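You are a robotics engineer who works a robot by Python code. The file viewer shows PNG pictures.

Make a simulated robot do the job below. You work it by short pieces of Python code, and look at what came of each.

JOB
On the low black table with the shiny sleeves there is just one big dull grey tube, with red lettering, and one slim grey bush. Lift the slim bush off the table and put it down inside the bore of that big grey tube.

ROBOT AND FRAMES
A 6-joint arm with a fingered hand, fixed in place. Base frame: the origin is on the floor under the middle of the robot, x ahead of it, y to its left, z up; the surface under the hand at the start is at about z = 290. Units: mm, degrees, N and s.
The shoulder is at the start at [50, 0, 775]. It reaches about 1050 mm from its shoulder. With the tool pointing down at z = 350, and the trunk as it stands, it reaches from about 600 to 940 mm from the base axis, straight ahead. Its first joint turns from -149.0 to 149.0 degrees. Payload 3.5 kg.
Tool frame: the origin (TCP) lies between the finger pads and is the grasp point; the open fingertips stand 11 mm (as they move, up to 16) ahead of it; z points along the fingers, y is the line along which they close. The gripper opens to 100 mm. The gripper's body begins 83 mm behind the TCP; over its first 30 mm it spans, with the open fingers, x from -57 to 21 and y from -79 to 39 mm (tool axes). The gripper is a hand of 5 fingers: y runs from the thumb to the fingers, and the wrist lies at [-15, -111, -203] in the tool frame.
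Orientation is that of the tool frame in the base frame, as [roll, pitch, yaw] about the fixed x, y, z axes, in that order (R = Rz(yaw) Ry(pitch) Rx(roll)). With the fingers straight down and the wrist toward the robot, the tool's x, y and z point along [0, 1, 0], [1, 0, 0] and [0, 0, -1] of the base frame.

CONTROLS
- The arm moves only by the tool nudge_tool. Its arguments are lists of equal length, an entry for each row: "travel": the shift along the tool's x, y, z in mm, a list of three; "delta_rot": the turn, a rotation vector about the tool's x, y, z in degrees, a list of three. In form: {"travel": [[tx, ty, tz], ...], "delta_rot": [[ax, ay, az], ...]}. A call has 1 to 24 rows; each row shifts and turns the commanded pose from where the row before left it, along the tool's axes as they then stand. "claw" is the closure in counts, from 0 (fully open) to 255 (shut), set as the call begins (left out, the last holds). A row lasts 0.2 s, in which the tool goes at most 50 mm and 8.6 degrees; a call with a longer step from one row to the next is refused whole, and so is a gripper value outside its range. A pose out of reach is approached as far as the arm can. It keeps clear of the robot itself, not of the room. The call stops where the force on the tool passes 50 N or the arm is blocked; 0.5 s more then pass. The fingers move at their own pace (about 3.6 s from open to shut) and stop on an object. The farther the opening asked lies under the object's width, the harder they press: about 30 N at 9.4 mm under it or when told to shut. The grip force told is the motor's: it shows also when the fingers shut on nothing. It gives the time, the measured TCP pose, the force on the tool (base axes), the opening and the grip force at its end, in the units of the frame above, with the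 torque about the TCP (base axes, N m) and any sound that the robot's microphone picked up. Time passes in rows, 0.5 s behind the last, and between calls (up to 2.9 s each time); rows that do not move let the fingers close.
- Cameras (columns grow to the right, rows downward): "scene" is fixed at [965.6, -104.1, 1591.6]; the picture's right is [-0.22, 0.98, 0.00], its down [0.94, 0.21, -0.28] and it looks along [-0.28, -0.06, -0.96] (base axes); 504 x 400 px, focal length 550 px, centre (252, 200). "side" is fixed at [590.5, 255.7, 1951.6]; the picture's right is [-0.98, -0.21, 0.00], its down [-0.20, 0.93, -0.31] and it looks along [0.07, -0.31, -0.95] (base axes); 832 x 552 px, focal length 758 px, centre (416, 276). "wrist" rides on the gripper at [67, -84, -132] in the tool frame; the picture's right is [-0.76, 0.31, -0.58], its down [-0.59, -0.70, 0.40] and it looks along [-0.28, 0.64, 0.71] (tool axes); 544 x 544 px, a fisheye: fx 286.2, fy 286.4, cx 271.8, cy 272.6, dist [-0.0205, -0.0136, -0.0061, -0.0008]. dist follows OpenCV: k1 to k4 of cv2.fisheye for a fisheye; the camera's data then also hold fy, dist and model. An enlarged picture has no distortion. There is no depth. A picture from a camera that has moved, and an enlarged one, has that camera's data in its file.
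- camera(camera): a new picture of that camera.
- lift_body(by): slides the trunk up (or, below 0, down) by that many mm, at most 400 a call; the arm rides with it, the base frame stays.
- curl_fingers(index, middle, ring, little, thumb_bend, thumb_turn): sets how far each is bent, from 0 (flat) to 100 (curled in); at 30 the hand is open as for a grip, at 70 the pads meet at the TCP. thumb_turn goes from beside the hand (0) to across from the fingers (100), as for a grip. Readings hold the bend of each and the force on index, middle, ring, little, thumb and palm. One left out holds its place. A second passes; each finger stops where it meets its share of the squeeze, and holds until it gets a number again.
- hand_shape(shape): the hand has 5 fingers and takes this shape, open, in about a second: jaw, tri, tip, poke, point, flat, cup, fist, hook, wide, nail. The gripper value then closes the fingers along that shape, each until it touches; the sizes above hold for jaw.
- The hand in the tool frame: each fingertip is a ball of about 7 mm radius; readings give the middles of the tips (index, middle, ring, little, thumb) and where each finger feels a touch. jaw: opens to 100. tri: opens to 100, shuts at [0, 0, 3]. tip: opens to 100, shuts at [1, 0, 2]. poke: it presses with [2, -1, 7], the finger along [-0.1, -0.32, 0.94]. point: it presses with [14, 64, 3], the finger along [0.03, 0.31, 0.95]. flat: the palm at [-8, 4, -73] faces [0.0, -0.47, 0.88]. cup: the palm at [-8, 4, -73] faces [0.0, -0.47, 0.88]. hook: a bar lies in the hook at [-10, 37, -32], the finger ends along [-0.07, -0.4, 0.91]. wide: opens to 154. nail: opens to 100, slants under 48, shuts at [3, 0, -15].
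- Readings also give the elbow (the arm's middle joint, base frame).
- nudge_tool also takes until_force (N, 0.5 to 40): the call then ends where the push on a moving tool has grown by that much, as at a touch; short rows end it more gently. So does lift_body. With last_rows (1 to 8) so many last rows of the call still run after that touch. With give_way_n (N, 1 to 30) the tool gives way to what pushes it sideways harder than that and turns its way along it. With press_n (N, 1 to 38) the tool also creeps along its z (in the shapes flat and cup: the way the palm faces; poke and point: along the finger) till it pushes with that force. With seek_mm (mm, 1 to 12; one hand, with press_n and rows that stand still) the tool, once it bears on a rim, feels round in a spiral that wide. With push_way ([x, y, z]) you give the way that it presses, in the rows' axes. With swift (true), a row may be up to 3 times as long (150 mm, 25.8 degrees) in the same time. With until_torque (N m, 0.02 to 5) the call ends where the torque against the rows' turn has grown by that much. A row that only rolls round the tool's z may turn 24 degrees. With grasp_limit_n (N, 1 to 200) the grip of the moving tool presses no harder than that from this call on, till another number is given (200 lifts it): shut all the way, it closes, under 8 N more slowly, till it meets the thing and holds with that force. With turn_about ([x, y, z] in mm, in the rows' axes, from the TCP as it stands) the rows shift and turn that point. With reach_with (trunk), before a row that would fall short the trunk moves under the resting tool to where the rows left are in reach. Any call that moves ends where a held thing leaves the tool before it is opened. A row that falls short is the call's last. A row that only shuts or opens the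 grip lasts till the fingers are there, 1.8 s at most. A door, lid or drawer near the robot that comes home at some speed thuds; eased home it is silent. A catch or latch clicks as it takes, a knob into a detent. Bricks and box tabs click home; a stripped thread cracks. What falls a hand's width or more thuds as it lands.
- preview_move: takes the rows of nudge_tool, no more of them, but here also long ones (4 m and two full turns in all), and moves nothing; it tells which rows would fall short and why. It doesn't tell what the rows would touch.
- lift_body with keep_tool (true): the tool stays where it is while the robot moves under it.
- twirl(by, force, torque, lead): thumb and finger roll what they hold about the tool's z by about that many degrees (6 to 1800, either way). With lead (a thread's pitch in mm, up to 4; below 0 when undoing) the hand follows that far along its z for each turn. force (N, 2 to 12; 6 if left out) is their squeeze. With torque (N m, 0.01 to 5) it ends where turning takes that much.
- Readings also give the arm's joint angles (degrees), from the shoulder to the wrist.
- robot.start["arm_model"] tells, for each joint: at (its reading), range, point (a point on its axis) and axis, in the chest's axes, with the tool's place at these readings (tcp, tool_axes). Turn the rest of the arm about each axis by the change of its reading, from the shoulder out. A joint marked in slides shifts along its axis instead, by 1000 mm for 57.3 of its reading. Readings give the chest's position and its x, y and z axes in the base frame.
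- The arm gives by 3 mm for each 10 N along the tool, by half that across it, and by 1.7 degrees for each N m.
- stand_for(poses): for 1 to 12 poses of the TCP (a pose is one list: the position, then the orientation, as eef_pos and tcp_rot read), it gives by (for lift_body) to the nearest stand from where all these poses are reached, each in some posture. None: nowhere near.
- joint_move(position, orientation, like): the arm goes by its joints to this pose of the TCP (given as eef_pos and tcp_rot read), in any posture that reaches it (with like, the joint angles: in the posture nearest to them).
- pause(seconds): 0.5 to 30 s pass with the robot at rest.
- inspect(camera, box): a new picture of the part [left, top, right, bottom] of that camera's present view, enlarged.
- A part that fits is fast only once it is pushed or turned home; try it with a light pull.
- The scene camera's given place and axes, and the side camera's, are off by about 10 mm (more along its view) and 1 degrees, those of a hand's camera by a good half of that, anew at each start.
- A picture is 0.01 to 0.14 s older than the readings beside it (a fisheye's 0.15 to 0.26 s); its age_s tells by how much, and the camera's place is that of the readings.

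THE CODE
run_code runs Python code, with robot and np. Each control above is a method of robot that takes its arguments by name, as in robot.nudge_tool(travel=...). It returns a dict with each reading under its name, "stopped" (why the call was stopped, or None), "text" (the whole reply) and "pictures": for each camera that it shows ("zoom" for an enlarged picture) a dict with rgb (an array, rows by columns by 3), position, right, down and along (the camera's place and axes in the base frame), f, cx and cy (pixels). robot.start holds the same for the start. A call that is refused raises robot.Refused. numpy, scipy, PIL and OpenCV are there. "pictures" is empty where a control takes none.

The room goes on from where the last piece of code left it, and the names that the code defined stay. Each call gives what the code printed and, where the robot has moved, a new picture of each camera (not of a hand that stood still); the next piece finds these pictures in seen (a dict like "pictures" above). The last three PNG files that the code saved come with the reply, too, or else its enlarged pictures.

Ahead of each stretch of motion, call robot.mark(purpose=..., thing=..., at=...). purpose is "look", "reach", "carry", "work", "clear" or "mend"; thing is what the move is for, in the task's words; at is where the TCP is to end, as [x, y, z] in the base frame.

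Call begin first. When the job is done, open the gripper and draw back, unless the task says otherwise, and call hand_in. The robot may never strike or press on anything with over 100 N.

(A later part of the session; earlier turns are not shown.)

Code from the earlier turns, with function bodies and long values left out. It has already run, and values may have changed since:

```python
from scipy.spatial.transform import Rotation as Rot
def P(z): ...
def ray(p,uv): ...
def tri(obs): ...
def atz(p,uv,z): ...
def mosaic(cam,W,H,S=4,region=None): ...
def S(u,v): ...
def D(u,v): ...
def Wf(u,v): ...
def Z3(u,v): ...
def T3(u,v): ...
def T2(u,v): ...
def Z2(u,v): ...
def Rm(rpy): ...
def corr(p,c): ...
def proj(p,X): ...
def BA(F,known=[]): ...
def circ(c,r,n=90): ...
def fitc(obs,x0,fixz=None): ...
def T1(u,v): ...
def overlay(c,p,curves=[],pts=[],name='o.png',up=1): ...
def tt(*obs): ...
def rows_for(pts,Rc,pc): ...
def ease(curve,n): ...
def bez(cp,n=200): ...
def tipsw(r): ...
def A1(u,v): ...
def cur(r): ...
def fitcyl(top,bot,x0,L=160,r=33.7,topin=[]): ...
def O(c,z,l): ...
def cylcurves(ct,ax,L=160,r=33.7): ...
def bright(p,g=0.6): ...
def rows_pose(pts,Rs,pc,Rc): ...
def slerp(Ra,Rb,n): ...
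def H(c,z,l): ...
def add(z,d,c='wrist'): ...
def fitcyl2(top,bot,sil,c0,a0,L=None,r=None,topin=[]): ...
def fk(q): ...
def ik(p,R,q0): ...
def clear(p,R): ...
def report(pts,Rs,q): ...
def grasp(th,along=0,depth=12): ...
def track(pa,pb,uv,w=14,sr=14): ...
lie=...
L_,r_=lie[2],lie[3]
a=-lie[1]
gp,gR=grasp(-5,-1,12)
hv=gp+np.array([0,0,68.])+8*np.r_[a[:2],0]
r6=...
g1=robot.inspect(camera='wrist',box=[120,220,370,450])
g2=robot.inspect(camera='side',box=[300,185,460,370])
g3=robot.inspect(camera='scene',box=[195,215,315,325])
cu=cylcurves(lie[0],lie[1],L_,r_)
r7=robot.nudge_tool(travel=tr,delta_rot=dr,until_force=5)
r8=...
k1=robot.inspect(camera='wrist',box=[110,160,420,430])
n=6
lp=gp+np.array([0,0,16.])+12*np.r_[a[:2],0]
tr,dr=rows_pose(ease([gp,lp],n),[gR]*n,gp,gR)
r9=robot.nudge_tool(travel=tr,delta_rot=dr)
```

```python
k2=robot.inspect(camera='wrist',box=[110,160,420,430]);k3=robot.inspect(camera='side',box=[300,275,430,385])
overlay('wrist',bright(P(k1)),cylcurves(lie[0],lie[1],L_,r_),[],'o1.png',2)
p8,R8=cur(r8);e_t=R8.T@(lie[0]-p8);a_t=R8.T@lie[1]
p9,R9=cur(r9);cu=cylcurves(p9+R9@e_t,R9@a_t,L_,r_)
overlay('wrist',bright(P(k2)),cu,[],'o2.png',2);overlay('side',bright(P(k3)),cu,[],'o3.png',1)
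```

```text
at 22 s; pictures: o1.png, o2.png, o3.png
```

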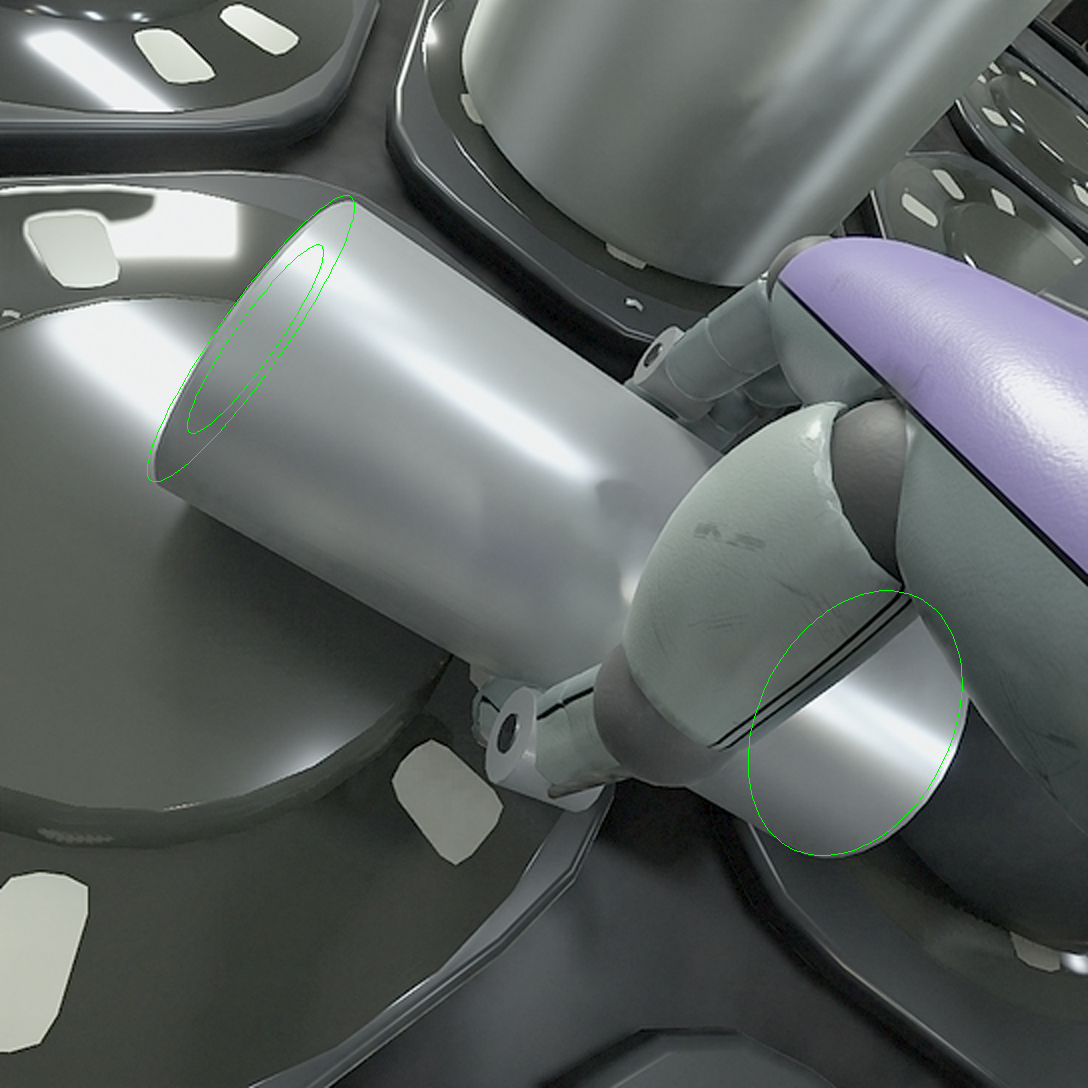

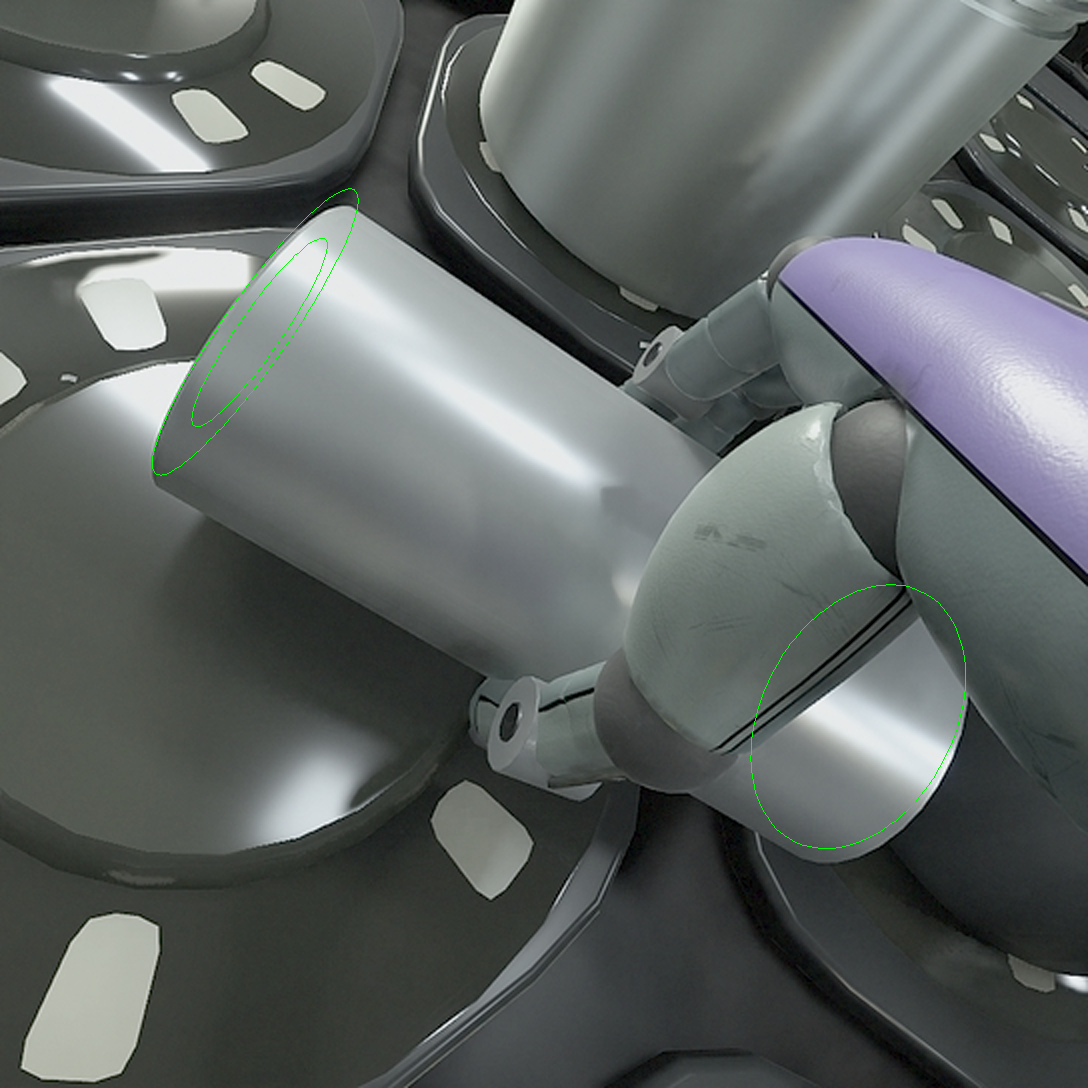

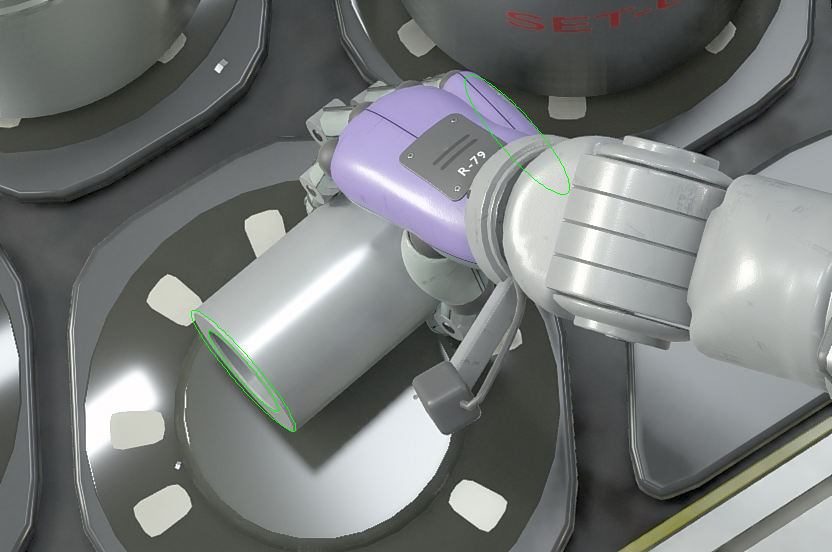

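```python
def trap(n,ramp):
    v=np.minimum(np.minimum(np.arange(1,n+1),np.arange(n,0,-1))/(ramp+.5),1);return np.cumsum(v)/v.sum()
c_t=e_t+a_t*L_/2
az=18
y2=np.array([np.cos(np.radians(az)),np.sin(np.radians(az)),0]);up=np.array([0,0,1.])
yt=np.array([0,1.,0]);yt-=a_t*(yt@a_t);yt/=np.linalg.norm(yt)
R2=np.c_[up,y2,np.cross(up,y2)]@np.c_[a_t,yt,np.cross(a_t,yt)].T
rv=Rot.from_matrix(gR.T@R2).as_rotvec()
c0=lp+gR@c_t;cE=np.array([817,-57.])
pts=[];Rs=[]
for t in trap(21,3):
    R=gR@Rot.from_rotvec(rv*t).as_matrix();axw=R@a_t;sp=max(axw[2],0)
    c=np.r_[c0[:2]+(cE-c0[:2])*t,max(c0[2],298+12+80*sp+34*np.sqrt(1-sp*sp))]
    pts.append(c-R@c_t);Rs.append(R)
    allp=np.vstack(cylcurves(c-80*axw,axw));print(round(np.hypot(allp[:,0]-755,allp[:,1]+307).min()-90),round(allp[:,2].min()),end='; ')
print();report(pts[::4],Rs[::4],r9['joint angles'])
tr,dr=rows_pose(pts,Rs,lp,gR);print(np.linalg.norm(dr,axis=1).max())
pv=robot.preview_move(travel=tr+[(R2.T@np.array([0,0,-14.])).tolist()],delta_rot=dr+[[0,0,0]])['text'];print(pv)
if pv.startswith('every') and min(clear(p,R)[0][0] for p,R in zip(pts,Rs))>12:
    r10=robot.nudge_tool(travel=tr,delta_rot=dr);print(r10['text']);cmd=(pts[-1],Rs[-1])
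```

```text
17 306; 19 310; 22 310; 26 310; 29 310; 32 310; 36 310; 40 310; 45 310; 50 310; 56 310; 63 310; 70 310; 78 310; 87 310; 96 310; 105 310; 116 310; 125 310; 131 310; 134 310; 
[ 798. -121.  334.] [  9.  68.   0.  12. -16. -32.  39.] ((27, 'tube', 11), 321, 6)
[ 801. -113.  351.] [  4.  69.  -0.  11. -39. -35.  45.] ((56, 'tube', 11), 333, 13)
[ 806. -103.  375.] [ -1.  69.   0.  11. -61. -39.  47.] ((88, 'S3', 9), 354, 13)
[810. -91. 391.] [ -5.  66.   0.  12. -81. -43.  45.] ((98, 'S3', 9), 371, 13)
[816. -78. 396.] [  -8.   63.    0.   12. -101.  -47.   43.] ((116, 'S3', 9), 342, 22)
[819. -68. 393.] [  -8.   60.    0.   13. -114.  -48.   41.] ((122, 'tube', 13), 313, 22)
5.7365265152355045
every row is in reach
fingertips at the last pose, as now bent (base frame): [[857.0, -60.0, 372.0], [856.0, -62.0, 389.0], [855.0, -59.0, 407.0], [859.0, -42.0, 423.0], [788.0, -83.0, 378.0]]
time: 27.0
eef_pos: [821.6, -66.9, 393.9]
tcp_rot: [179.5, 85.1, 107.5]
wrist_force: [-0.5, -0.6, -9.5]
ft_torque: [-0.08, -0.01, 0.0]
gripper_width: 54.8
grasp_force: 30.2
shape: jaw
bend: [44.0, 49.0, 49.0, 34.0, 50.0, 99.0]
finger forces: [14.8, 6.4, 2.3, 2.6, 26.1, 0.0]
fingertips: [[7.4, 38.5, 4.1], [-9.7, 32.8, 3.4], [-28.1, 34.0, -0.3], [-43.7, 49.7, -19.3], [1.7, -33.1, 3.5]]
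touch: [[7.9, 32.2, -15.8], [-8.6, 33.3, -7.1], [-26.7, 32.7, -14.8], [-47.1, 26.3, -49.9], [2.0, -29.9, 3.5]]
joint angles: [-8.4, 59.7, 0.0, 12.9, -114.3, -48.7, 41.1]
elbow: [567.8, 75.7, 471.5]
joints allow a turn about the tool's z of: [70.0, -110.0]
trunk travel left (down, up): [-270.0, 440.0]
chest position: [2.7, 0.6, 782.4]
chest axes: [[1.0, 0.0, -0.0017], [0.0, 1.0, -0.0008], [0.0017, 0.0008, 1.0]]
at 27 s; pictures: scene, wrist, side
```

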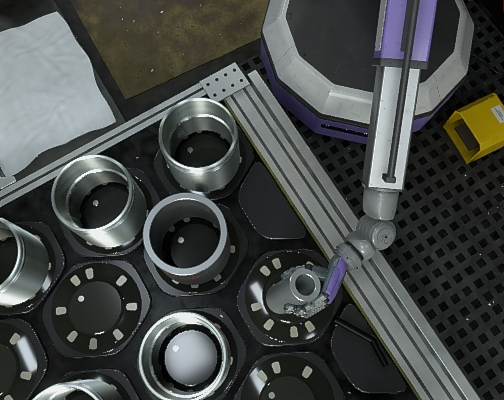

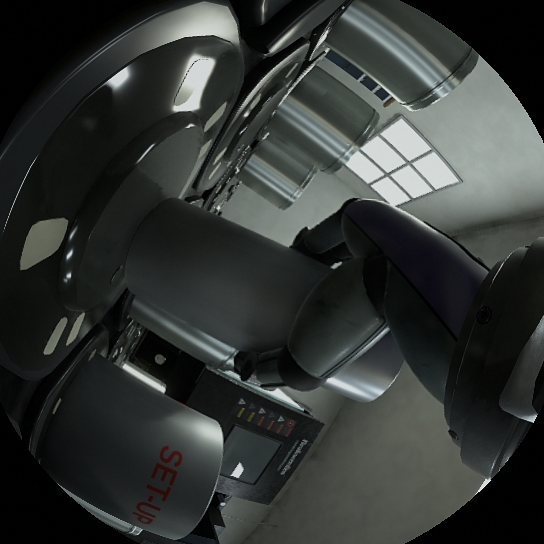

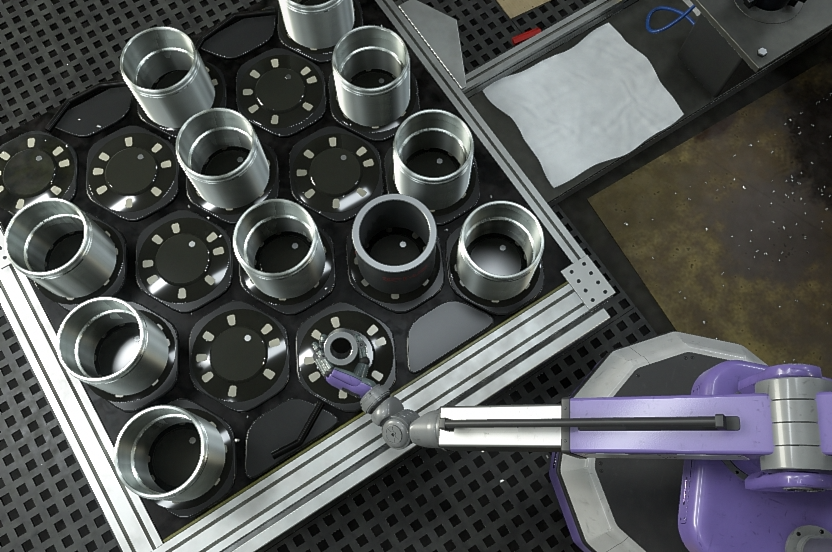

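```python
m1=robot.inspect(camera='wrist',box=[110,160,420,430]);m2=robot.inspect(camera='side',box=[285,295,425,435]);m3=robot.inspect(camera='scene',box=[240,230,370,350])
p10,R10=cur(r10);cu=cylcurves(p10+R10@(e_t+L_*a_t),-R10@a_t,L_,r_)
overlay('wrist',bright(P(m1)),cu,[],'o1.png',2);overlay('side',bright(P(m2)),cu,tipsw(r10),'o2.png',2);overlay('scene',bright(P(m3)),cu,tipsw(r10),'o3.png',3)
```

```text
at 27 s; pictures: o1.png, o2.png, o3.png
```

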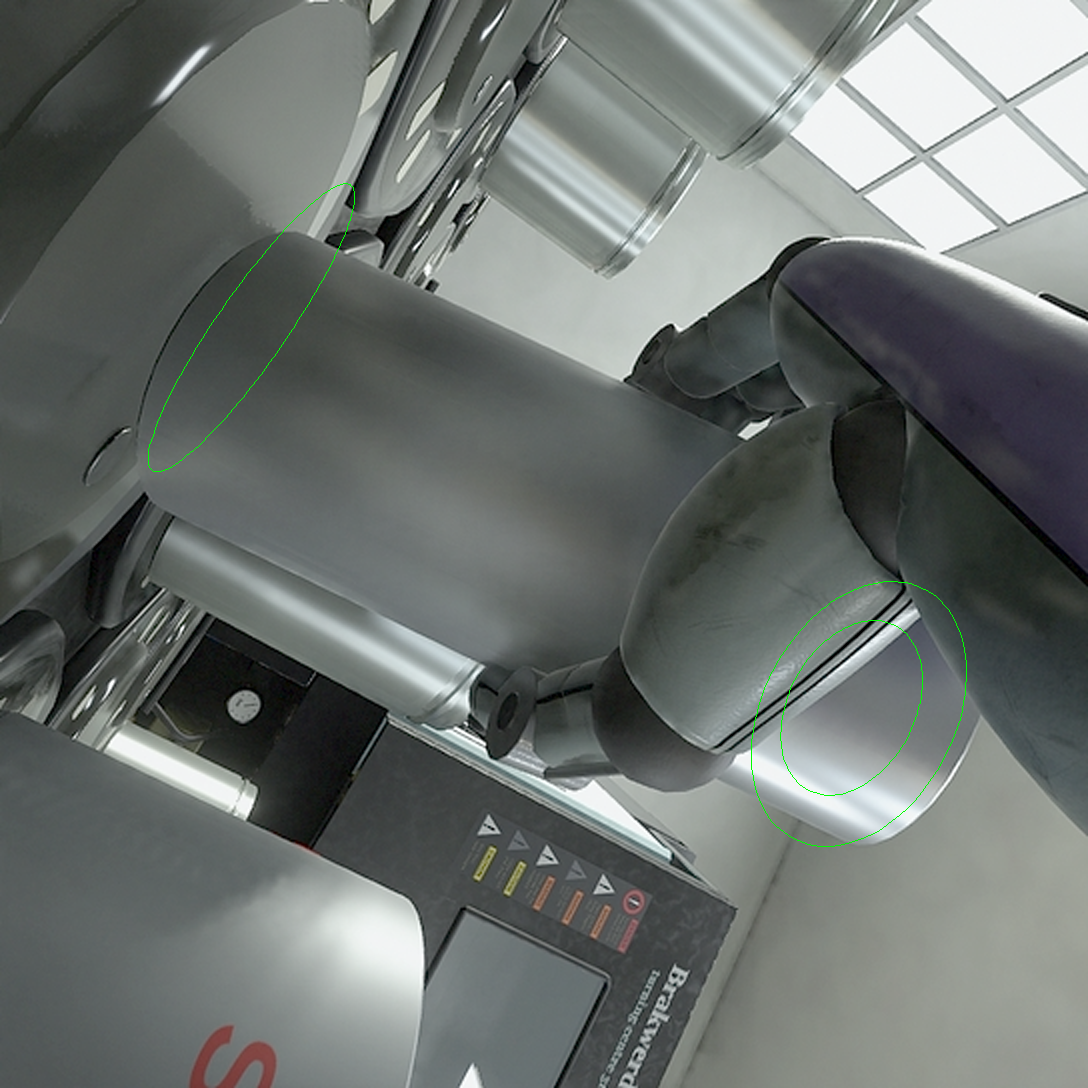

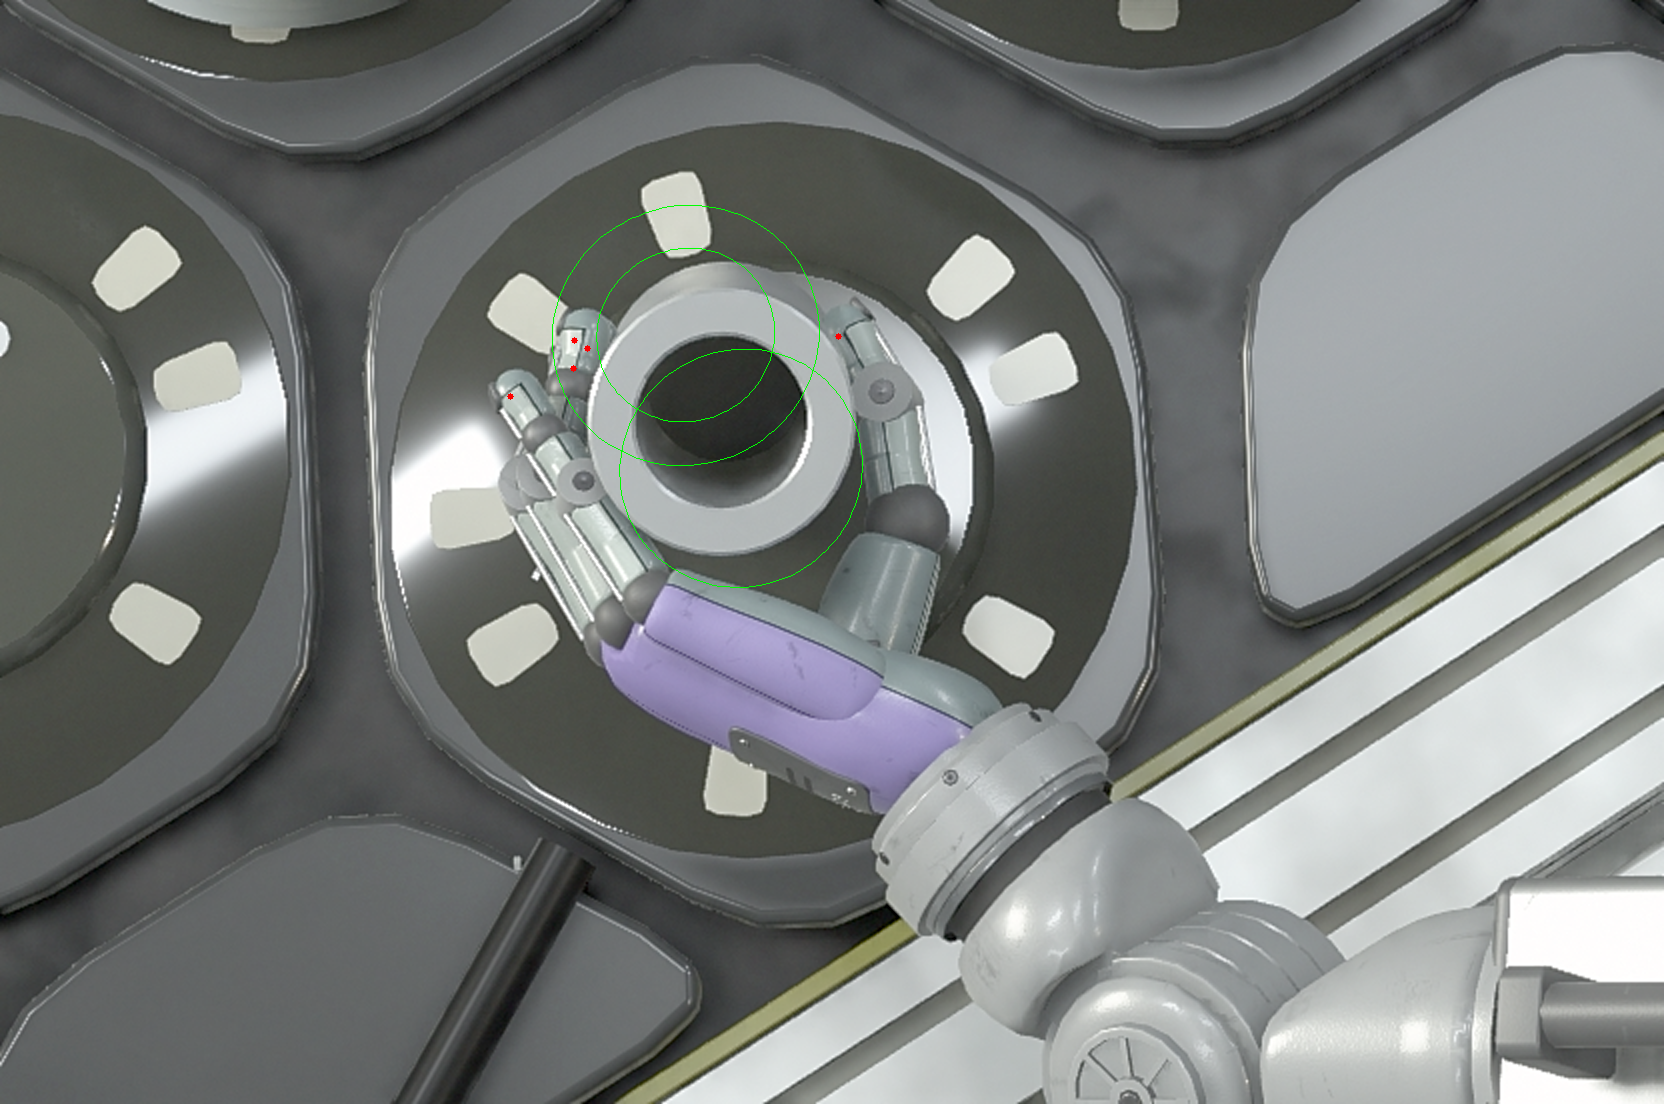

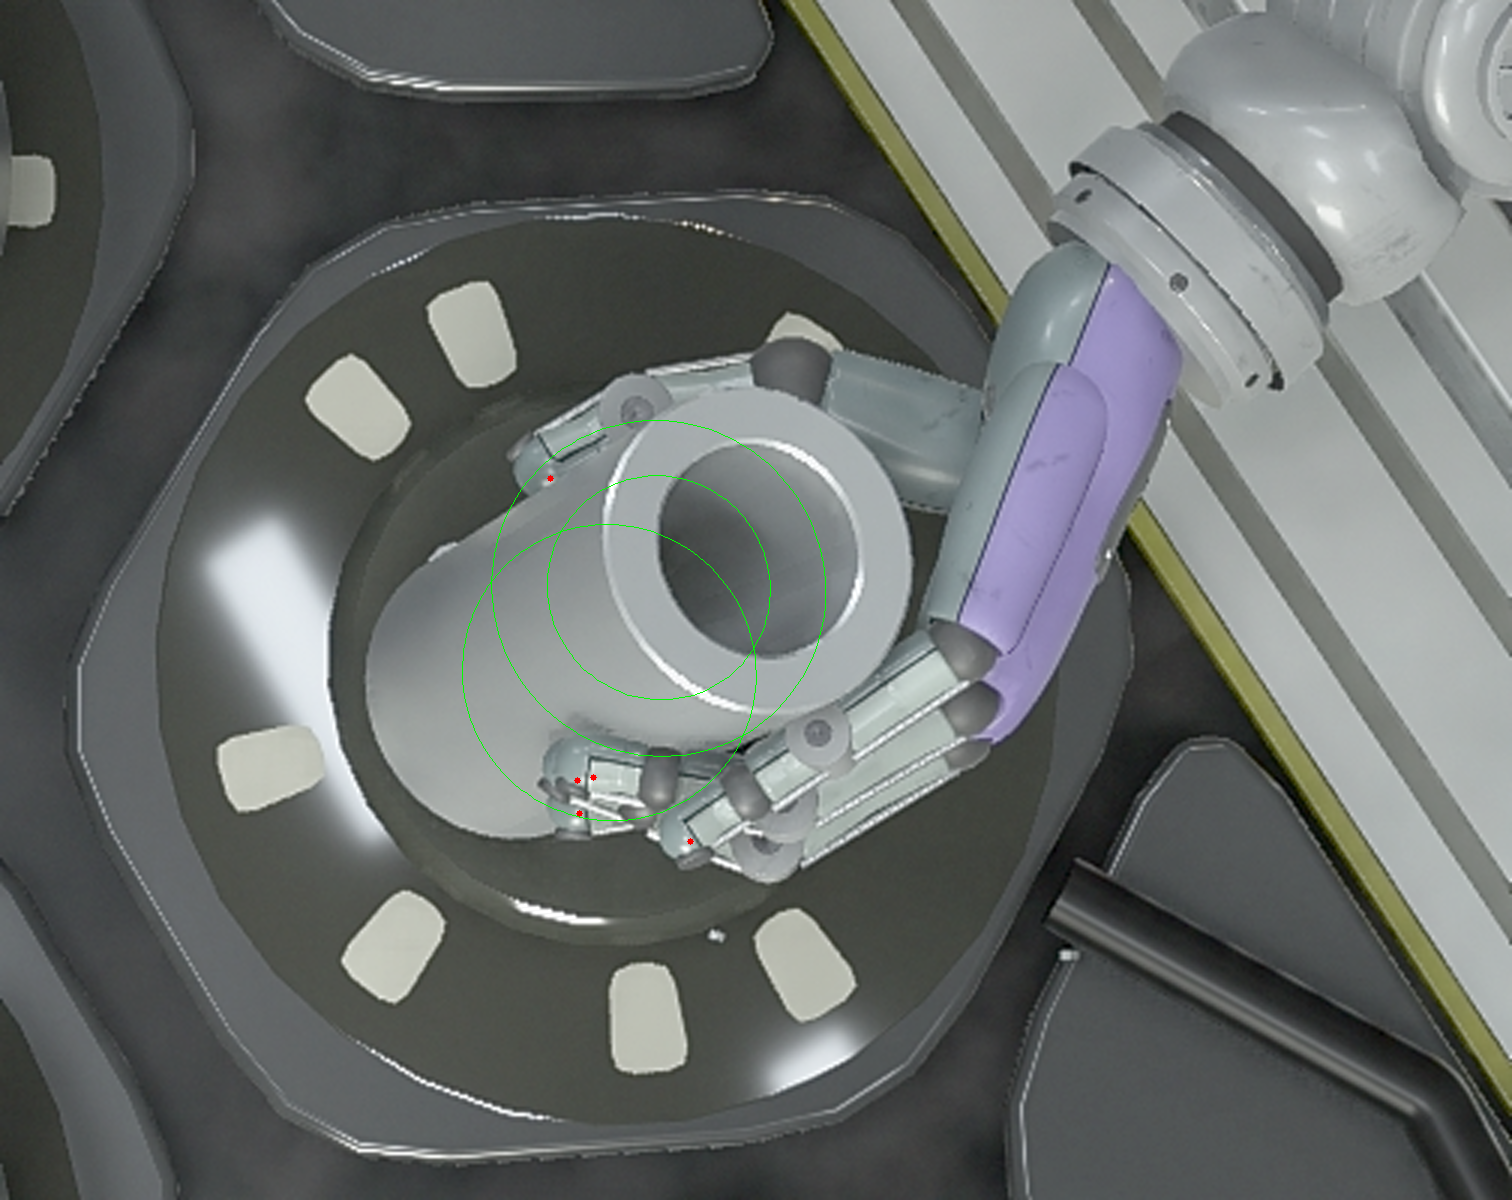

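```python
def H3(c,z,l): return [(c,P(z),(u/3,v/3)) for u,v in l]
f10=fitcyl2(H('side',m2,[(587,420),(856,420),(720,556)])+H3('scene',m3,[(603,540),(913,560),(750,389),(765,715)])+H('wrist',m1,[(880,842),(940,795),(975,730)]),
 H3('scene',m3,[(366,690),(510,838),(410,795),(400,592)])+H('side',m2,[(725,262)])+H('wrist',m1,[(137,440),(175,320),(240,250)]),
 H('wrist',m1,[(400,279),(620,379),(730,431),(200,527),(450,653),(740,788),(830,833)])+H3('scene',m3,[(500,519),(590,462)]),[815,-35,465],[0,-.27,-1],159,33.7)
ctw,axw=f10[0],f10[1];print(f10,'bottom',ctw+159*axw,'tilt',np.degrees(np.arccos(-axw[2])))
top_t=R10.T@(ctw-p10);ax_t=R10.T@axw;print('centre in tool',top_t+79.5*ax_t,'before',c_t,ax_t)
print('lowest',np.vstack(cylcurves(ctw,axw,159))[:,2].min())
overlay('wrist',bright(P(m1)),cylcurves(ctw,axw,159)+[circ([816,-57.5,298],61)],[],'o1.png',2)
```

```text
(array([805.93, -35.92, 461.59]), array([ 0.15, -0.26, -0.95]), 159, 33.7, np.float64(1.6236775943528912)) bottom [830.39 -77.42 310.06] tilt 17.63776439073396
centre in tool [  8.97  -0.11 -10.06] before [  4.32   1.16 -11.04] [0.92 0.06 0.38]
lowest 299.85169872890555
at 27 s; pictures: o1.png
```

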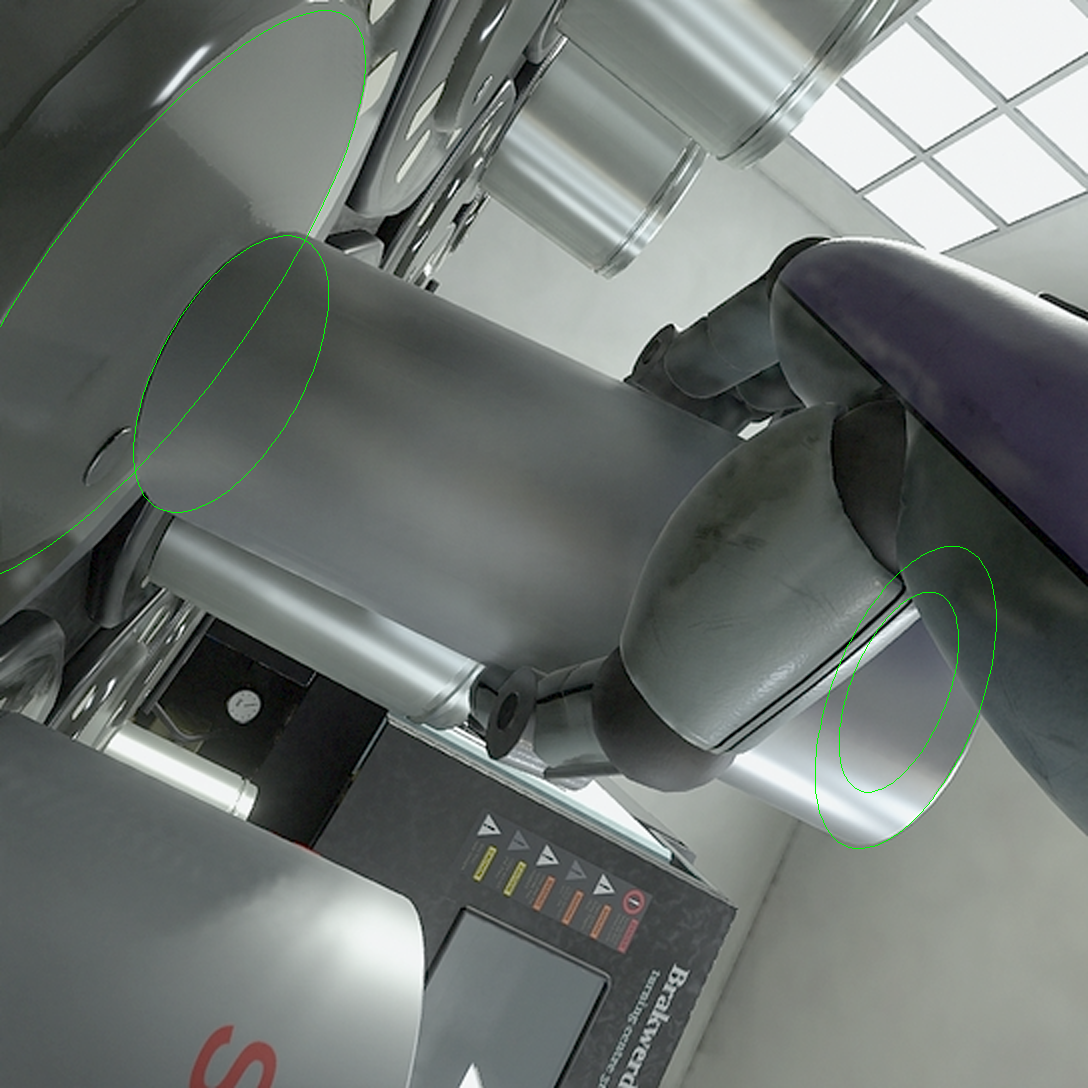

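```python
c_t=top_t+79.5*ax_t
pc,Rc=cmd
w=np.cross(axw,[0,0,-1.]);w=w/np.linalg.norm(w)*np.arccos(-axw[2])
cc=pc+Rc@c_t;pts=[];Rs=[]
for t in trap(6,2):
    R=Rot.from_rotvec(w*t).as_matrix()@Rc;Rs.append(R);pts.append(cc+np.array([-1*t,0,-2.5*t*t])-R@c_t)
for i in range(6): pts.append(pts[-1]+[0,0,-2.]);Rs.append(Rs[-1])
tr,dr=rows_pose(pts,Rs,pc,Rc)
pv=robot.preview_move(travel=tr,delta_rot=dr)['text'];print(pv)
if pv.startswith('every'):
    robot.mark(purpose='mend',thing='slim grey bush',at=pts[8].round(1).tolist())
    r11=robot.nudge_tool(travel=tr,delta_rot=dr,until_force=7);print(r11['text'])
```

```text
every row is in reach
fingertips at the last pose, as now bent (base frame): [[857.0, -59.0, 364.0], [854.0, -67.0, 380.0], [857.0, -69.0, 398.0], [870.0, -52.0, 418.0], [789.0, -83.0, 374.0]]
time: 29.9
eef_pos: [819.3, -68.5, 381.4]
tcp_rot: [-170.6, 67.5, 117.1]
wrist_force: [1.0, -0.1, -5.4]
ft_torque: [-0.02, -0.12, -0.01]
gripper_width: 54.5
grasp_force: 29.7
shape: jaw
bend: [44.0, 49.0, 49.0, 36.0, 50.0, 100.0]
finger forces: [15.1, 7.2, 2.4, 4.1, 27.3, 0.1]
fingertips: [[6.5, 39.1, 4.1], [-11.6, 32.3, 3.4], [-27.3, 33.5, 1.2], [-43.5, 48.8, -18.7], [-0.3, -33.1, 2.4]]
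touch: [[6.7, 32.2, -15.4], [-10.4, 33.1, -6.4], [-27.8, 31.7, -13.8], [-46.9, 27.1, -50.1], [0.2, -28.3, 2.7]]
joint angles: [-6.5, 63.8, 0.0, 11.8, -91.3, -37.1, 28.5]
elbow: [569.8, 57.7, 516.6]
joints allow a turn about the tool's z of: [90.0, -100.0]
trunk travel left (down, up): [-270.0, 440.0]
chest position: [2.5, 0.6, 782.3]
chest axes: [[1.0, 0.0, -0.0015], [0.0, 1.0, -0.0007], [0.0015, 0.0007, 1.0]]
stopped in row 12: the force on the tool changed by as much as was asked; the commanded pose now lies on the row's line, as far along as the tool got
at 30 s; pictures: scene, wrist, side
```

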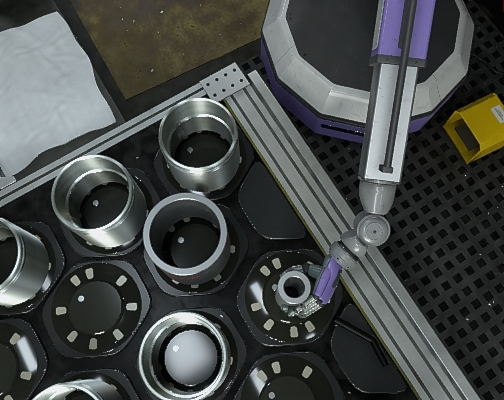

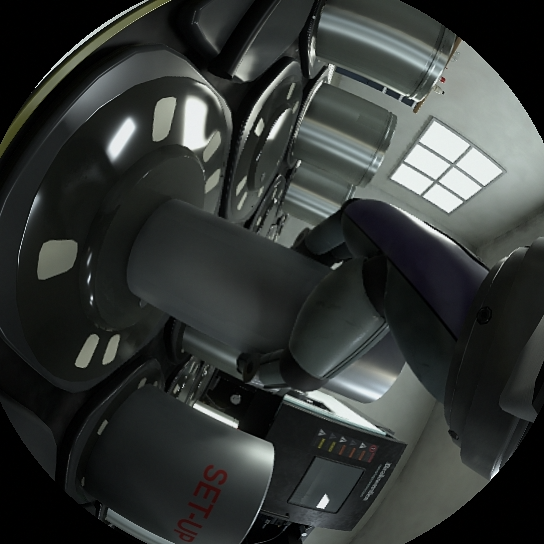

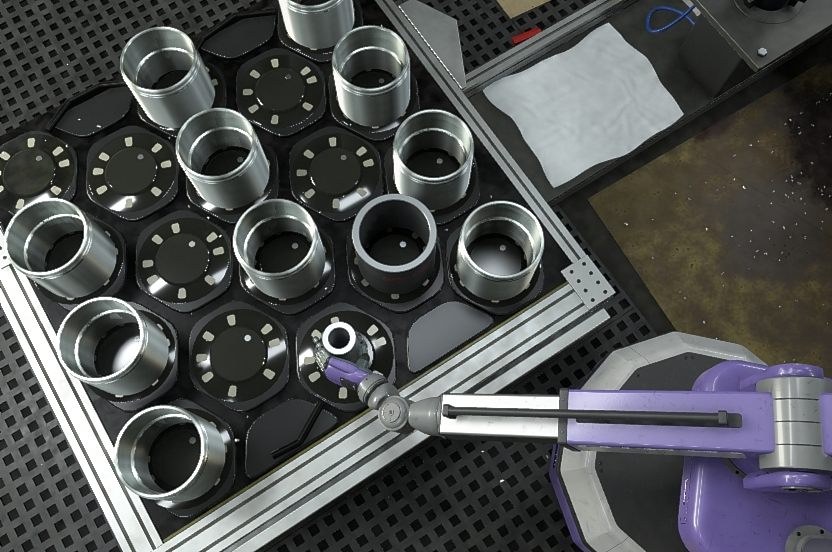

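```python
m1=robot.inspect(camera='wrist',box=[110,160,420,430]);m2=robot.inspect(camera='side',box=[285,295,425,435]);m3=robot.inspect(camera='scene',box=[240,230,370,350])
p11,R11=cur(r11);cu=cylcurves(p11+R11@top_t,R11@ax_t,159);print(p11+R11@top_t,R11@ax_t)
overlay('wrist',bright(P(m1)),cu,[],'o1.png',2);overlay('side',bright(P(m2)),cu,tipsw(r11),'o2.png',2);overlay('scene',bright(P(m3)),cu,tipsw(r11),'o3.png',3)
```

```text
[814.77 -56.74 456.42] [ 0.  0. -1.]
at 30 s; pictures: o1.png, o2.png, o3.png
```

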